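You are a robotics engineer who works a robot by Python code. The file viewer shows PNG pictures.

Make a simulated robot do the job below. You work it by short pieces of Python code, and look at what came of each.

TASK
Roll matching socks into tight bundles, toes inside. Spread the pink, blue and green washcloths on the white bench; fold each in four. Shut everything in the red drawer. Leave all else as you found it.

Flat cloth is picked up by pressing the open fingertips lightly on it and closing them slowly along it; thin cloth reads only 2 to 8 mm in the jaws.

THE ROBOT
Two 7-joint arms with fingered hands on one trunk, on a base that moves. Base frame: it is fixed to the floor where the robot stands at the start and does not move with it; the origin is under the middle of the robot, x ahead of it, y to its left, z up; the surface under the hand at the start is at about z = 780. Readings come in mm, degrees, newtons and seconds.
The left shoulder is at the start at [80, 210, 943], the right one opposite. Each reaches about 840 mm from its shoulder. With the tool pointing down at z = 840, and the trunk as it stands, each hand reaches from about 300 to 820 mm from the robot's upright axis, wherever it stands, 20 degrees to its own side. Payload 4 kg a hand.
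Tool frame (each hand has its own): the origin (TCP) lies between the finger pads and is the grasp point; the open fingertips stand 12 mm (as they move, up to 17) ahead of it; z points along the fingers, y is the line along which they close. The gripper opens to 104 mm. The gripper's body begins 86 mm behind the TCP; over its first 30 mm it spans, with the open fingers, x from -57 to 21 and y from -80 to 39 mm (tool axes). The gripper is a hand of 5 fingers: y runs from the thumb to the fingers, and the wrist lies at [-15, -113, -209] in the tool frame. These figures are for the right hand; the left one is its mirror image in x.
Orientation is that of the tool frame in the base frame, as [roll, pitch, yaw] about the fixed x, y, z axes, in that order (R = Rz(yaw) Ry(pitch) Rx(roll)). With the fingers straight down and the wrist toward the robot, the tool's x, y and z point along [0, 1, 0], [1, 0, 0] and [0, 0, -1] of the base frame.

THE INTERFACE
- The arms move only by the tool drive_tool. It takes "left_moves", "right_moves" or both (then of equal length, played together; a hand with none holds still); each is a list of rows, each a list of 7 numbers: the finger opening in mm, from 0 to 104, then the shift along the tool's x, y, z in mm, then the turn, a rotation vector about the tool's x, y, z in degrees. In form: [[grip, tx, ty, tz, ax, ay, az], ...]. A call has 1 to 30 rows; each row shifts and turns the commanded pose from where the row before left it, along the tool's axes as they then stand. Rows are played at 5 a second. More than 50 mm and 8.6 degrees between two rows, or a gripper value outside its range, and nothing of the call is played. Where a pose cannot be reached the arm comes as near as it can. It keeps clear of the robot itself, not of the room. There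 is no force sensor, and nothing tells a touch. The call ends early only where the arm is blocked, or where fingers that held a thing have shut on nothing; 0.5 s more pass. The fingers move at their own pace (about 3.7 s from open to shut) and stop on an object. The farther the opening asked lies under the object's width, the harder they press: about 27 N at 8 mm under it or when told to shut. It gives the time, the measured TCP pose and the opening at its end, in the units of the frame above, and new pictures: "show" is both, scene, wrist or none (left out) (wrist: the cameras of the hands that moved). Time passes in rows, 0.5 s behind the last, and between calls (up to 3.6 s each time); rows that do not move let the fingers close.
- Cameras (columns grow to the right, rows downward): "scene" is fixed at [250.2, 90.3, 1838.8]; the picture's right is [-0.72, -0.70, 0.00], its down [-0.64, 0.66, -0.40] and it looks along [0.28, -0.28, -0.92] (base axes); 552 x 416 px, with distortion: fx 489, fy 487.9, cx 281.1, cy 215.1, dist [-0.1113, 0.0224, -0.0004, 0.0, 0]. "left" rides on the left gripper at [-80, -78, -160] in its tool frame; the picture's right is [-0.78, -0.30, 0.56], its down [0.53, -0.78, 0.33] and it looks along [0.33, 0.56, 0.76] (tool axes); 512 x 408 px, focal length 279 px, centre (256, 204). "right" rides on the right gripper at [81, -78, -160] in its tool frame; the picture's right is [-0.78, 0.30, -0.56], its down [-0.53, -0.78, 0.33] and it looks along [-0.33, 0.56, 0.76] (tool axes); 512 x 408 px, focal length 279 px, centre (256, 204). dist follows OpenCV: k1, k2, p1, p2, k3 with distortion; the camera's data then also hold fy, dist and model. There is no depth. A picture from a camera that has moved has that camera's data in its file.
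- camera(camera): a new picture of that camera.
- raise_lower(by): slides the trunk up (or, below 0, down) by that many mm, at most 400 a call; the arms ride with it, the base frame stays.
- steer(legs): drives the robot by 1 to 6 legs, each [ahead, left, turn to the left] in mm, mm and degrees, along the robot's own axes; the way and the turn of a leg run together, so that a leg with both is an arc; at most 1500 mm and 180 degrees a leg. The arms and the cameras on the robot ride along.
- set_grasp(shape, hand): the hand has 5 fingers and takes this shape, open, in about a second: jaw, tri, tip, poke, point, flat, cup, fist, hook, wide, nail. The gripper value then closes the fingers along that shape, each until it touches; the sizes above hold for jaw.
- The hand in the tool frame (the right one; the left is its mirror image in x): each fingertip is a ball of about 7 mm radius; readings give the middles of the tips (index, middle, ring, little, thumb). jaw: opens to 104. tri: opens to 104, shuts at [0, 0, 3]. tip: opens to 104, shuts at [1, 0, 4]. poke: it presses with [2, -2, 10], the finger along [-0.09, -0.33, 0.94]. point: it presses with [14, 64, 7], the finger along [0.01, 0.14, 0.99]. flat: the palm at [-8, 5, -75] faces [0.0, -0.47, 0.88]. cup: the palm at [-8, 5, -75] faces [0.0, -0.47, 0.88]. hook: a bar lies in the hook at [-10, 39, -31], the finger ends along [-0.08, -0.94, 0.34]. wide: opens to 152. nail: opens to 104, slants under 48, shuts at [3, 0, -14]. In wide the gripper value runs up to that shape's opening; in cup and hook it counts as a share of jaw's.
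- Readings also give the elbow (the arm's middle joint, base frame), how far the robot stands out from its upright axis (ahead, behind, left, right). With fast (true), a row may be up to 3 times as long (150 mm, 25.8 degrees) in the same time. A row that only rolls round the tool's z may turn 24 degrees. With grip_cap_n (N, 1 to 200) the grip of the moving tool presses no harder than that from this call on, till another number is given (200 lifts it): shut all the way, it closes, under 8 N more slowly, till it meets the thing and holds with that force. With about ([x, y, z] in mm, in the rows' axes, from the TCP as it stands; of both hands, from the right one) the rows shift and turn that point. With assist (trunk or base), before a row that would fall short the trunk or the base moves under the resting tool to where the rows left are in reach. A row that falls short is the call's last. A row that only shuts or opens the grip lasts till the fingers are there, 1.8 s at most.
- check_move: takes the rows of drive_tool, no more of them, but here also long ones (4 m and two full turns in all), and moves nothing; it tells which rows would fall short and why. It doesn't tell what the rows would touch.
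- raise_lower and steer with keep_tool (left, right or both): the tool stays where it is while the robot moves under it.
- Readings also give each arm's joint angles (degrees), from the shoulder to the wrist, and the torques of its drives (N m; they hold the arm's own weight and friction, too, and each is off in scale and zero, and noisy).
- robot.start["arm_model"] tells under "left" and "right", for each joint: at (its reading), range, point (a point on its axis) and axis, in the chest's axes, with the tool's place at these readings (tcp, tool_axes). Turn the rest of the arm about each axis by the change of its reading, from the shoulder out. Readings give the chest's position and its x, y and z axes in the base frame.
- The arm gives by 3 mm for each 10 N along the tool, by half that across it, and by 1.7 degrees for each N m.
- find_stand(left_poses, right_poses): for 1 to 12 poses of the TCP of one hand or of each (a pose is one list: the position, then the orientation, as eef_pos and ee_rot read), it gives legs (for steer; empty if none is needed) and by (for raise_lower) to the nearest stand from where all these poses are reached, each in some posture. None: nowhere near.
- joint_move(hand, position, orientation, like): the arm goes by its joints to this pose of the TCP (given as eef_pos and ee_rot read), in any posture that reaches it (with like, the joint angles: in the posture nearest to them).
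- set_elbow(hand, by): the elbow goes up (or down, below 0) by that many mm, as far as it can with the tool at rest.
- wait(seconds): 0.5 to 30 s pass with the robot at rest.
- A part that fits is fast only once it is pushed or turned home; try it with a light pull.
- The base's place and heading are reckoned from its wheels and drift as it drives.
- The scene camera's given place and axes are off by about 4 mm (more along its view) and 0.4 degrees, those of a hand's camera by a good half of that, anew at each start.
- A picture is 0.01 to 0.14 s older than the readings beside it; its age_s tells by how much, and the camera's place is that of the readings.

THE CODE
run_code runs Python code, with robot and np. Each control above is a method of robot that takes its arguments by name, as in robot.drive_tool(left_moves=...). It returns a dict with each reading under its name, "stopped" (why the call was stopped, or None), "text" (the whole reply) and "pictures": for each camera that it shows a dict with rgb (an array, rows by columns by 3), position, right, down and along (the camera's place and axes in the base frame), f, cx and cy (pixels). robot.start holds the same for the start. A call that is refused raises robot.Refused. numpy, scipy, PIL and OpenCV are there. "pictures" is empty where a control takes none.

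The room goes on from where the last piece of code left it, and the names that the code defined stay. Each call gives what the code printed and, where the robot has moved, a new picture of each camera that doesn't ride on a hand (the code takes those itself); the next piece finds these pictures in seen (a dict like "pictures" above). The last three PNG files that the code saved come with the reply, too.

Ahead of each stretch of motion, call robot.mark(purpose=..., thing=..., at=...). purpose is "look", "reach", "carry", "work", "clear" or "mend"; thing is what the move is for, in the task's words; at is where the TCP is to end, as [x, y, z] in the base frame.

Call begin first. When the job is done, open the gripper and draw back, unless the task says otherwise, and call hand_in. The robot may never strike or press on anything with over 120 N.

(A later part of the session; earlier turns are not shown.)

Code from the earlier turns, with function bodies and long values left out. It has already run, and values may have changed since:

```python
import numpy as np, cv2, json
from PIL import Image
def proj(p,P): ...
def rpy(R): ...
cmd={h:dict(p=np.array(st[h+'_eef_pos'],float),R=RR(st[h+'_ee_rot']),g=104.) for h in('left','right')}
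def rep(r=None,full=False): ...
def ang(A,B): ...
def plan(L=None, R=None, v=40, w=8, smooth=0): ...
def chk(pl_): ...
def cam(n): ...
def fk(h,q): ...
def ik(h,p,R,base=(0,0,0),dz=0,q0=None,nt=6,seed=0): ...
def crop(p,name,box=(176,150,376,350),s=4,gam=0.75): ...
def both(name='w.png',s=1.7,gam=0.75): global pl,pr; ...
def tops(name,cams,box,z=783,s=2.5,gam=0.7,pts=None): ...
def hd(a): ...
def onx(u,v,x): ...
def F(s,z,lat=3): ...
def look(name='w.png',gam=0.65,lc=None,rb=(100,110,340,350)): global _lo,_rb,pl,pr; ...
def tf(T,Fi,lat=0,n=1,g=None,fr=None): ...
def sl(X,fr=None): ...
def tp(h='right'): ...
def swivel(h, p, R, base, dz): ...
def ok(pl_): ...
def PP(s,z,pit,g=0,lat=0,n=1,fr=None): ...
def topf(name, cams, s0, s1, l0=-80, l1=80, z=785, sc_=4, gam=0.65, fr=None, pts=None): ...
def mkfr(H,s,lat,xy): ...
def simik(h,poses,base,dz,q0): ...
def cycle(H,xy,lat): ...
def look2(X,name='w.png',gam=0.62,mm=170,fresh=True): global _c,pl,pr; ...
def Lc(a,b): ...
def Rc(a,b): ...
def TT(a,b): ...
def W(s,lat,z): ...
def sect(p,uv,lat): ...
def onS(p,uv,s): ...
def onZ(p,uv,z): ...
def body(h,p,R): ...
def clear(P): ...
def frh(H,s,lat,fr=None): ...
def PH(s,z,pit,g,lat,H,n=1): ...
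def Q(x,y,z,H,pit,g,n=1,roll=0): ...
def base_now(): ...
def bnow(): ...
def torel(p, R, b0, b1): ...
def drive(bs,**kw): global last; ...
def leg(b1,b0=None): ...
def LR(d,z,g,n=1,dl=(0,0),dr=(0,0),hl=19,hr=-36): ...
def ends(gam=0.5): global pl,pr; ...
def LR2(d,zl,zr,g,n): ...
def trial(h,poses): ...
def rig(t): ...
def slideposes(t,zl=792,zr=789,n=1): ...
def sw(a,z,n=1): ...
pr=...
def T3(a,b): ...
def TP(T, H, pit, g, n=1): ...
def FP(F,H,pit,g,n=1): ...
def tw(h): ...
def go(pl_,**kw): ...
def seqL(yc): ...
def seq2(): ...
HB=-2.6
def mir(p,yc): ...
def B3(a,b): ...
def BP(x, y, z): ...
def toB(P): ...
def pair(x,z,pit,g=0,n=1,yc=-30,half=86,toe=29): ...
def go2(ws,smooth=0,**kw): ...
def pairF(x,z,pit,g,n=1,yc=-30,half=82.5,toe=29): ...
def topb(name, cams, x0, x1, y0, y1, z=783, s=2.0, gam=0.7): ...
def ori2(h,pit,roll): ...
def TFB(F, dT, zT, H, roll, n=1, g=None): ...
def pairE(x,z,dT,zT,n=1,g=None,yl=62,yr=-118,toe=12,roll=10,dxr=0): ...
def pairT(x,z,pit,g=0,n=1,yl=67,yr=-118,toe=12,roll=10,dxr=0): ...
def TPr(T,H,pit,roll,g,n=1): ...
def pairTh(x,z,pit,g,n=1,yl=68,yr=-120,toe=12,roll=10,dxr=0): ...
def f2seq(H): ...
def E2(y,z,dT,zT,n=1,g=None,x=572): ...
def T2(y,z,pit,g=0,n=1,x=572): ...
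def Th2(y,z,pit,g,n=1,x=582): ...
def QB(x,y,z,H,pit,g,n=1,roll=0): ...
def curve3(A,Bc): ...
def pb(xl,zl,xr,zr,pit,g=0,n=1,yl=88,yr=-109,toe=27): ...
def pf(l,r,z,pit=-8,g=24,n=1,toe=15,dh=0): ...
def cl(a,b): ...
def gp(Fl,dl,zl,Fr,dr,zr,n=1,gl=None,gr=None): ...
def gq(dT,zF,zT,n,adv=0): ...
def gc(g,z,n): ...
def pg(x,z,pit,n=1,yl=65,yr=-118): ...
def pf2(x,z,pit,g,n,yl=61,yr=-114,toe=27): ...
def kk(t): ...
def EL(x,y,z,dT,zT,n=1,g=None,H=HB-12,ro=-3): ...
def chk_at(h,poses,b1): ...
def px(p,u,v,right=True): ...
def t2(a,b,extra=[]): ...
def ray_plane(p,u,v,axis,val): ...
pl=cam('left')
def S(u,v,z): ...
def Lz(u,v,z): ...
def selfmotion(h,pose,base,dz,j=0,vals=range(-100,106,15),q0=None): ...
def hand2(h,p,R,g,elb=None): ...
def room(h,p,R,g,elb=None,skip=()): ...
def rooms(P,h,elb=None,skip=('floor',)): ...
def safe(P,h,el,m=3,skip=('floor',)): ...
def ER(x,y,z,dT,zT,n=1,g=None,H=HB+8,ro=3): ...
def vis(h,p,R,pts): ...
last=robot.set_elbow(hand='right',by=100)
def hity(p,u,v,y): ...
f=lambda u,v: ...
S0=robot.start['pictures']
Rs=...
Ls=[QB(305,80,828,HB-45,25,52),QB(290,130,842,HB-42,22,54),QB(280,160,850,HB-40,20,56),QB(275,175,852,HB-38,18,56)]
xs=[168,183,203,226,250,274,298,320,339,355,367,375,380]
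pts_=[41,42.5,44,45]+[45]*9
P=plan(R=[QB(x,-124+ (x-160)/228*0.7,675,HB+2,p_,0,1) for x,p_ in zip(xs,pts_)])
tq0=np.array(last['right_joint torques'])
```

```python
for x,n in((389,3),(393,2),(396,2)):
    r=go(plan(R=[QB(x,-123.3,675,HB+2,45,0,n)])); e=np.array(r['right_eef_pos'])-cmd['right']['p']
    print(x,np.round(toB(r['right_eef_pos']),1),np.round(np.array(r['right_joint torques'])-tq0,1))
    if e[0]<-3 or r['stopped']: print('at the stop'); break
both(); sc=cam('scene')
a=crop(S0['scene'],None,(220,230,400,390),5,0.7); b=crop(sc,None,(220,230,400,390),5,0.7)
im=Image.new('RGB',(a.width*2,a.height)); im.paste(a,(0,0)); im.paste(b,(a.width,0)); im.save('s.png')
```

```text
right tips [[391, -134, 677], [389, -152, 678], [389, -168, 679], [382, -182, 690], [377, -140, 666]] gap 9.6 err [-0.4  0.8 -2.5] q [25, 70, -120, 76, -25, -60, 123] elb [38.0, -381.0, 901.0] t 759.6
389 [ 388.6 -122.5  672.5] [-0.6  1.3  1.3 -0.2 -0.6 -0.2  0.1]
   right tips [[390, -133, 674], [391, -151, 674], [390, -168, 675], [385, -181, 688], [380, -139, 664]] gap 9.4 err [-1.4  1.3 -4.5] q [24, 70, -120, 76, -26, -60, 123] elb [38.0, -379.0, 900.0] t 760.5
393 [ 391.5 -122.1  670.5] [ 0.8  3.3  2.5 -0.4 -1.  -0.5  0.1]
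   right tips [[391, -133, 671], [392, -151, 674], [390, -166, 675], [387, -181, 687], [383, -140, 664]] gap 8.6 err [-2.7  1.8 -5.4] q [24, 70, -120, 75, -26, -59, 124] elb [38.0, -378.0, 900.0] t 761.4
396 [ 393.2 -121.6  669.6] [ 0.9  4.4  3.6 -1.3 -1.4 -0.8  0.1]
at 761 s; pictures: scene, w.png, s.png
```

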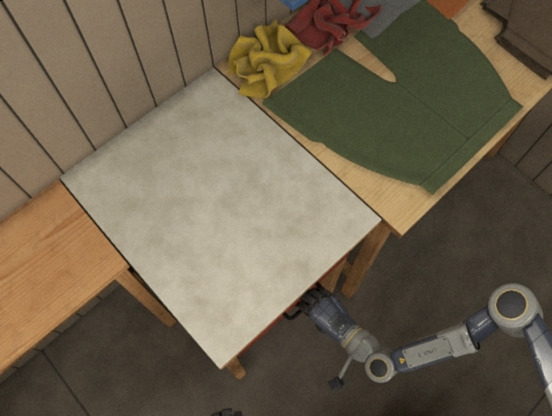

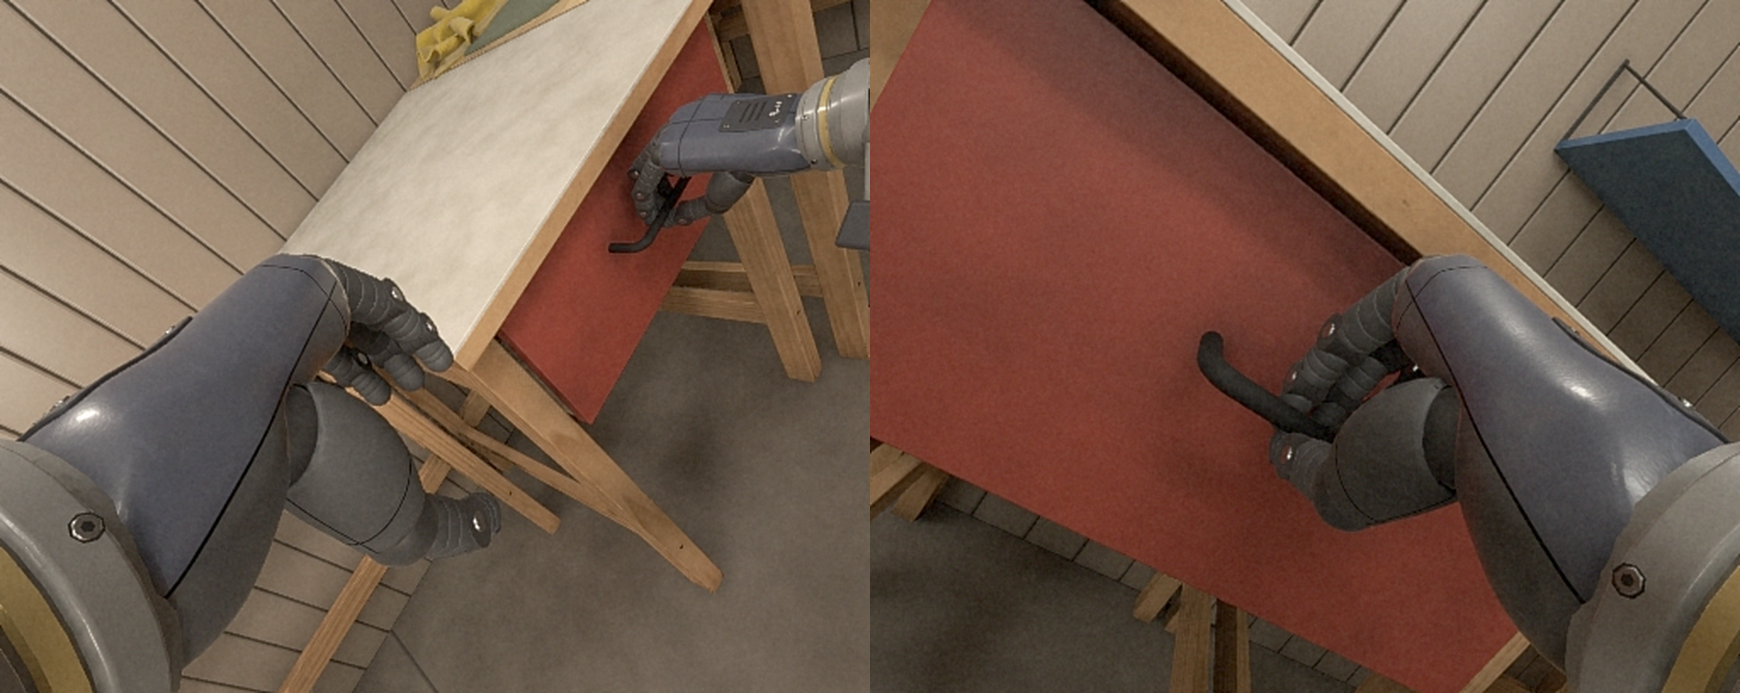

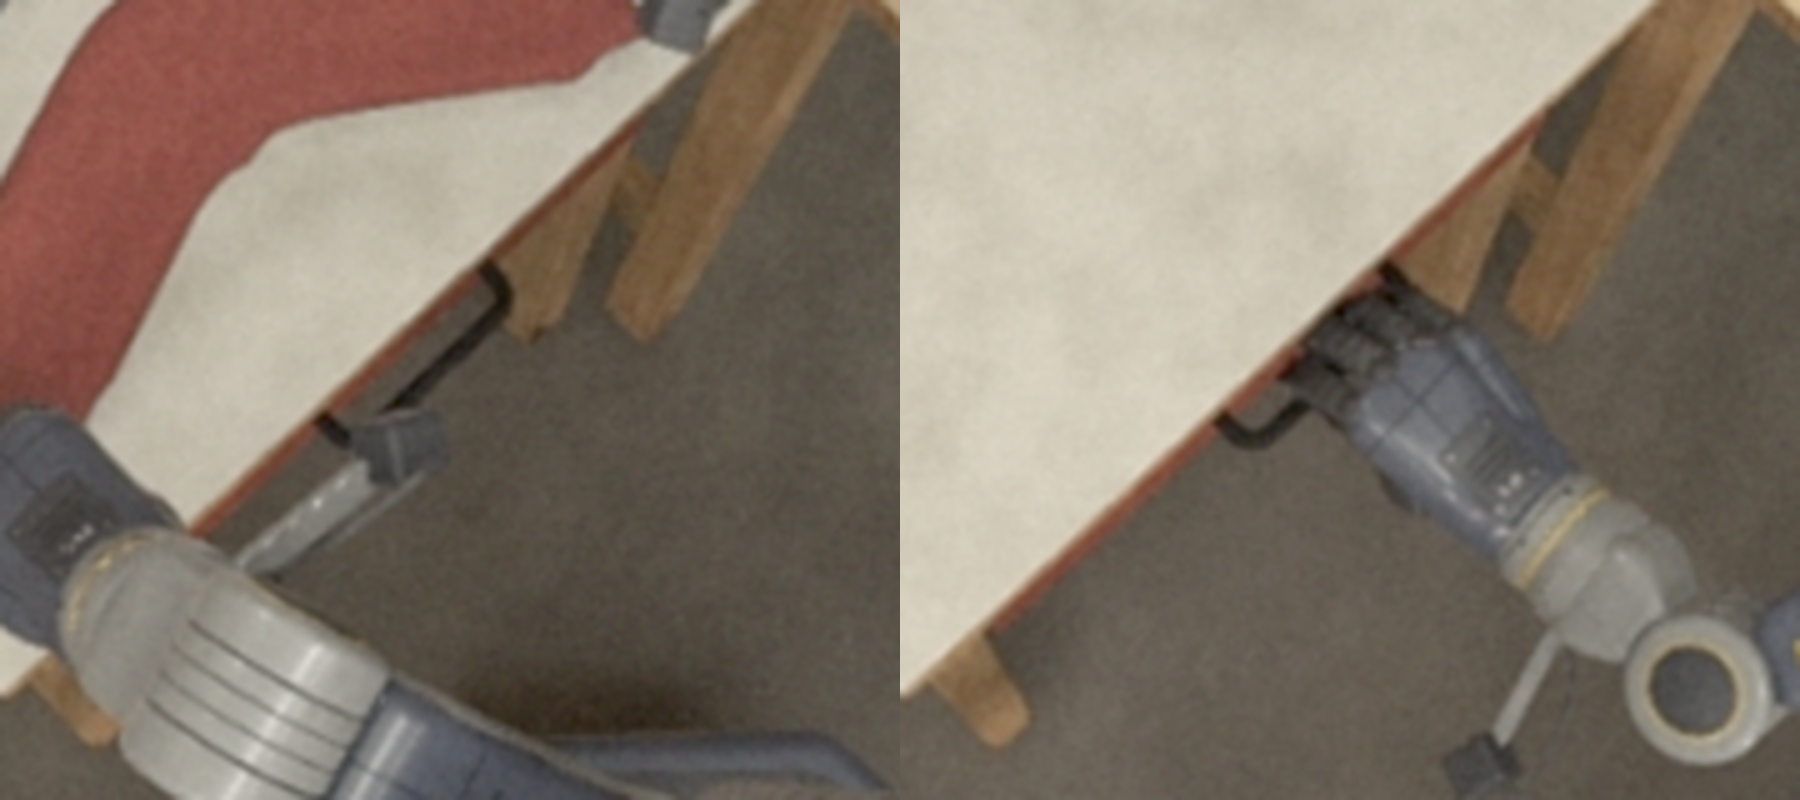

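```python
robot.mark(purpose='clear',thing='red drawer',at=BP(255,-185,800).tolist())
go(plan(R=[QB(391,-123,675,HB+2,45,16,2),QB(388,-123,675.5,HB+2,45,29,3)])); print(last['right_finger_gap']); assert last['right_finger_gap']>24
P=plan(R=[QB(360,-123,703,HB+3,45,32,3),QB(305,-148,752,HB+6,38,50,3),QB(255,-185,800,HB+10,28,70,4)],smooth=1)
print(min(room('right',*w[:3],None,('floor','panel','infront','wl','wr','back')) for w in P['right']),clear(P))
go(P); rep(); both(); sc=cam('scene')
a=crop(S0['scene'],None,(220,230,400,390),5,0.7); b=crop(sc,None,(220,230,400,390),5,0.7)
im=Image.new('RGB',(a.width*2,a.height)); im.paste(a,(0,0)); im.paste(b,(a.width,0)); im.save('s.png')
```

```text
right tips [[399, -133, 688], [399, -150, 688], [397, -166, 692], [390, -181, 702], [368, -140, 659]] gap 27.6 err [-0.4  1.2  1. ] q [25, 70, -120, 77, -26, -61, 123] elb [37.0, -382.0, 901.0] t 763.3
27.6
(10, 'fing', 'slab') [222, 222, 224, 231, 243, 255, 264, 267, 272, 279]
   right tips [[283, -184, 816], [285, -201, 816], [286, -218, 820], [283, -233, 833], [209, -199, 778]] gap 71.0 err [-1.2  1.4  0.3] q [55, 96, -109, 120, 12, -52, 96] elb [-62.0, -495.0, 1033.0] t 766.1
t 766.1 stopped None base [-278.3, -20.7, -2.2] chest [-277.3, -22.8, 994.4]
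  left [280.5 162.8 854.3] err [-2.2  0.5  2.3] aerr [-0.1 -0.2  0.2] gap 55.0 q [-30, 94, 89, 98, -40, -103, -99] elb [49.0, 6.0, 1018.1]
  right [ 245.1 -195.   800.3] err [-1.2  1.4  0.3] aerr [-0.   0.  -0.2] gap 71.0 q [55, 96, -109, 120, 12, -52, 96] elb [-62.0, -495.0, 1033.0]
at 766 s; pictures: scene, w.png, s.png
```

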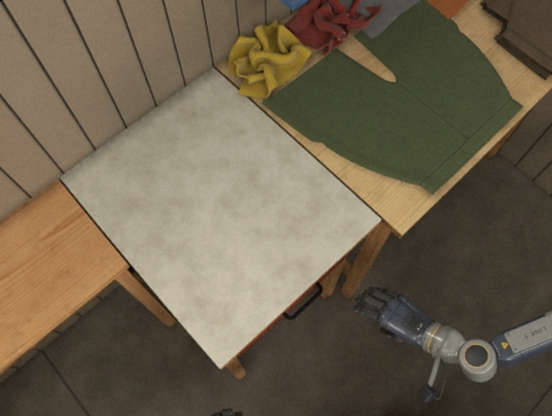

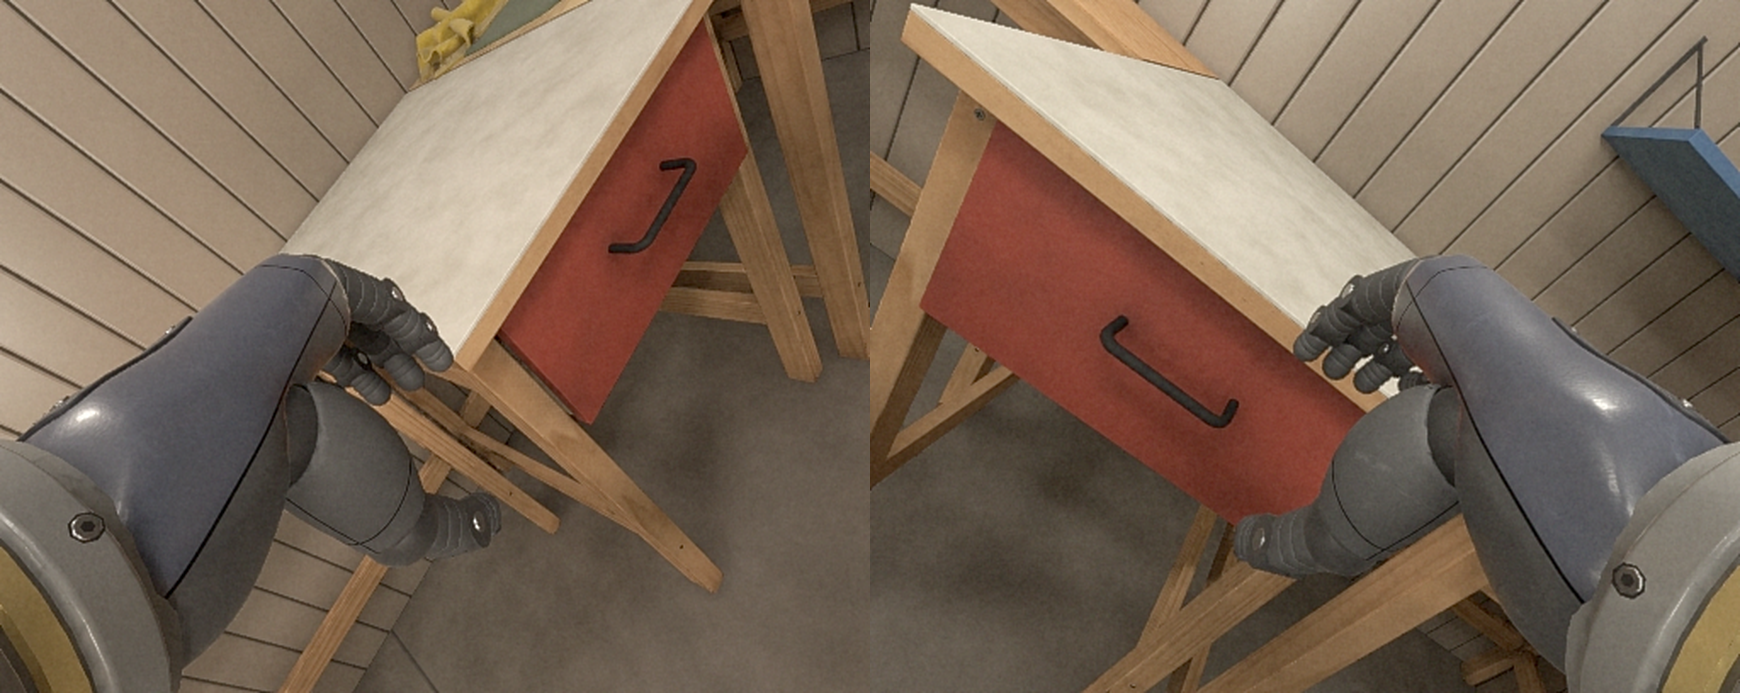

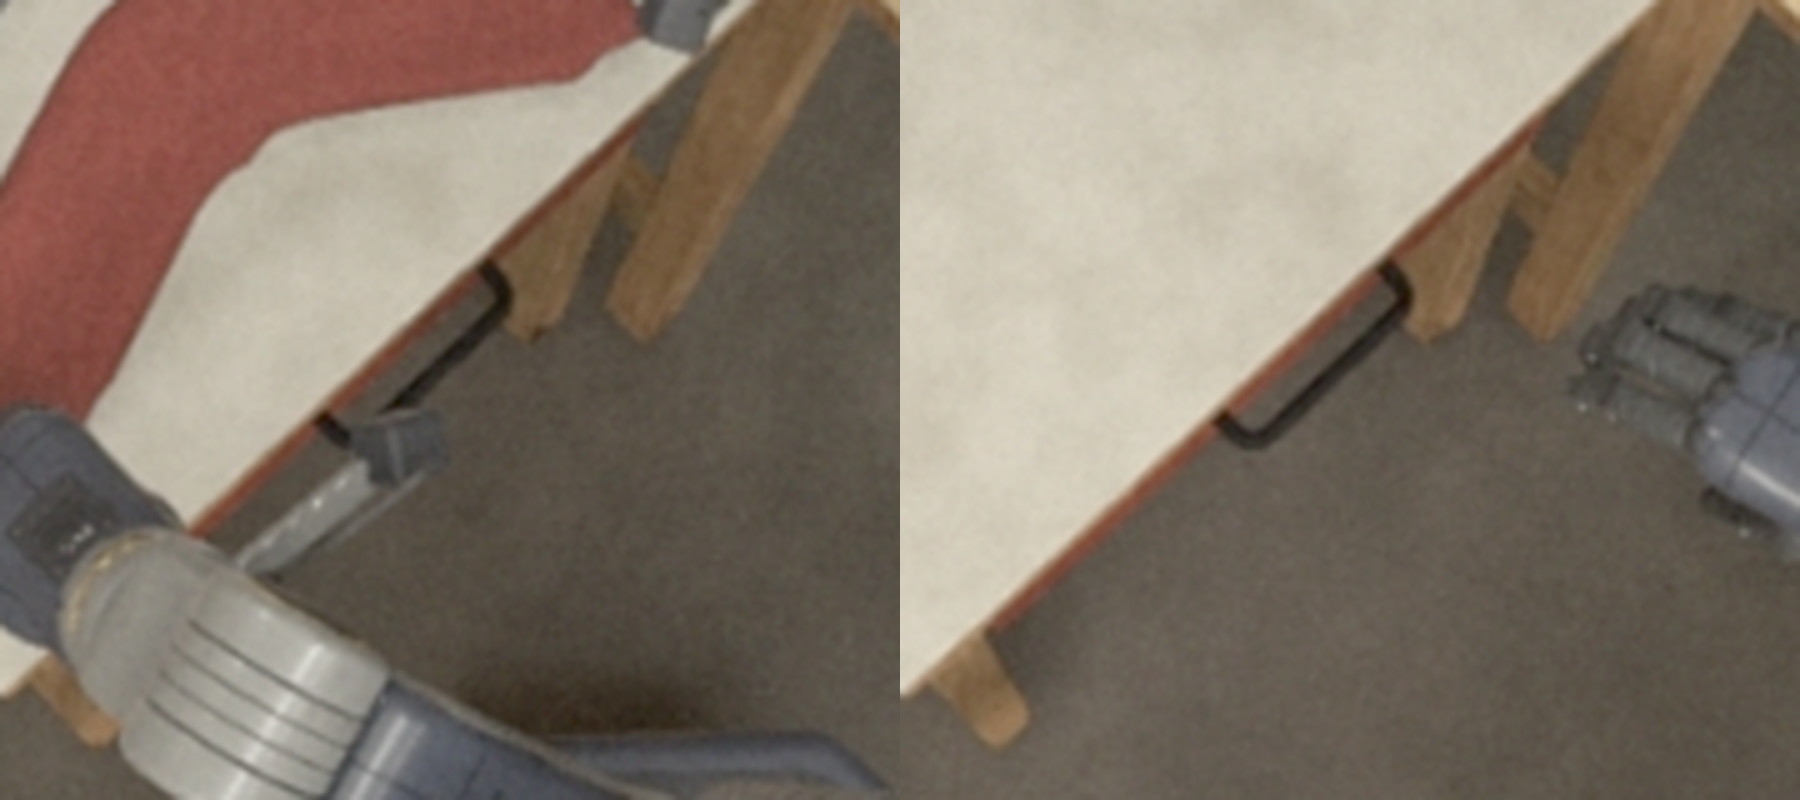

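Request:
hand_in()

```text
Handed in.
```

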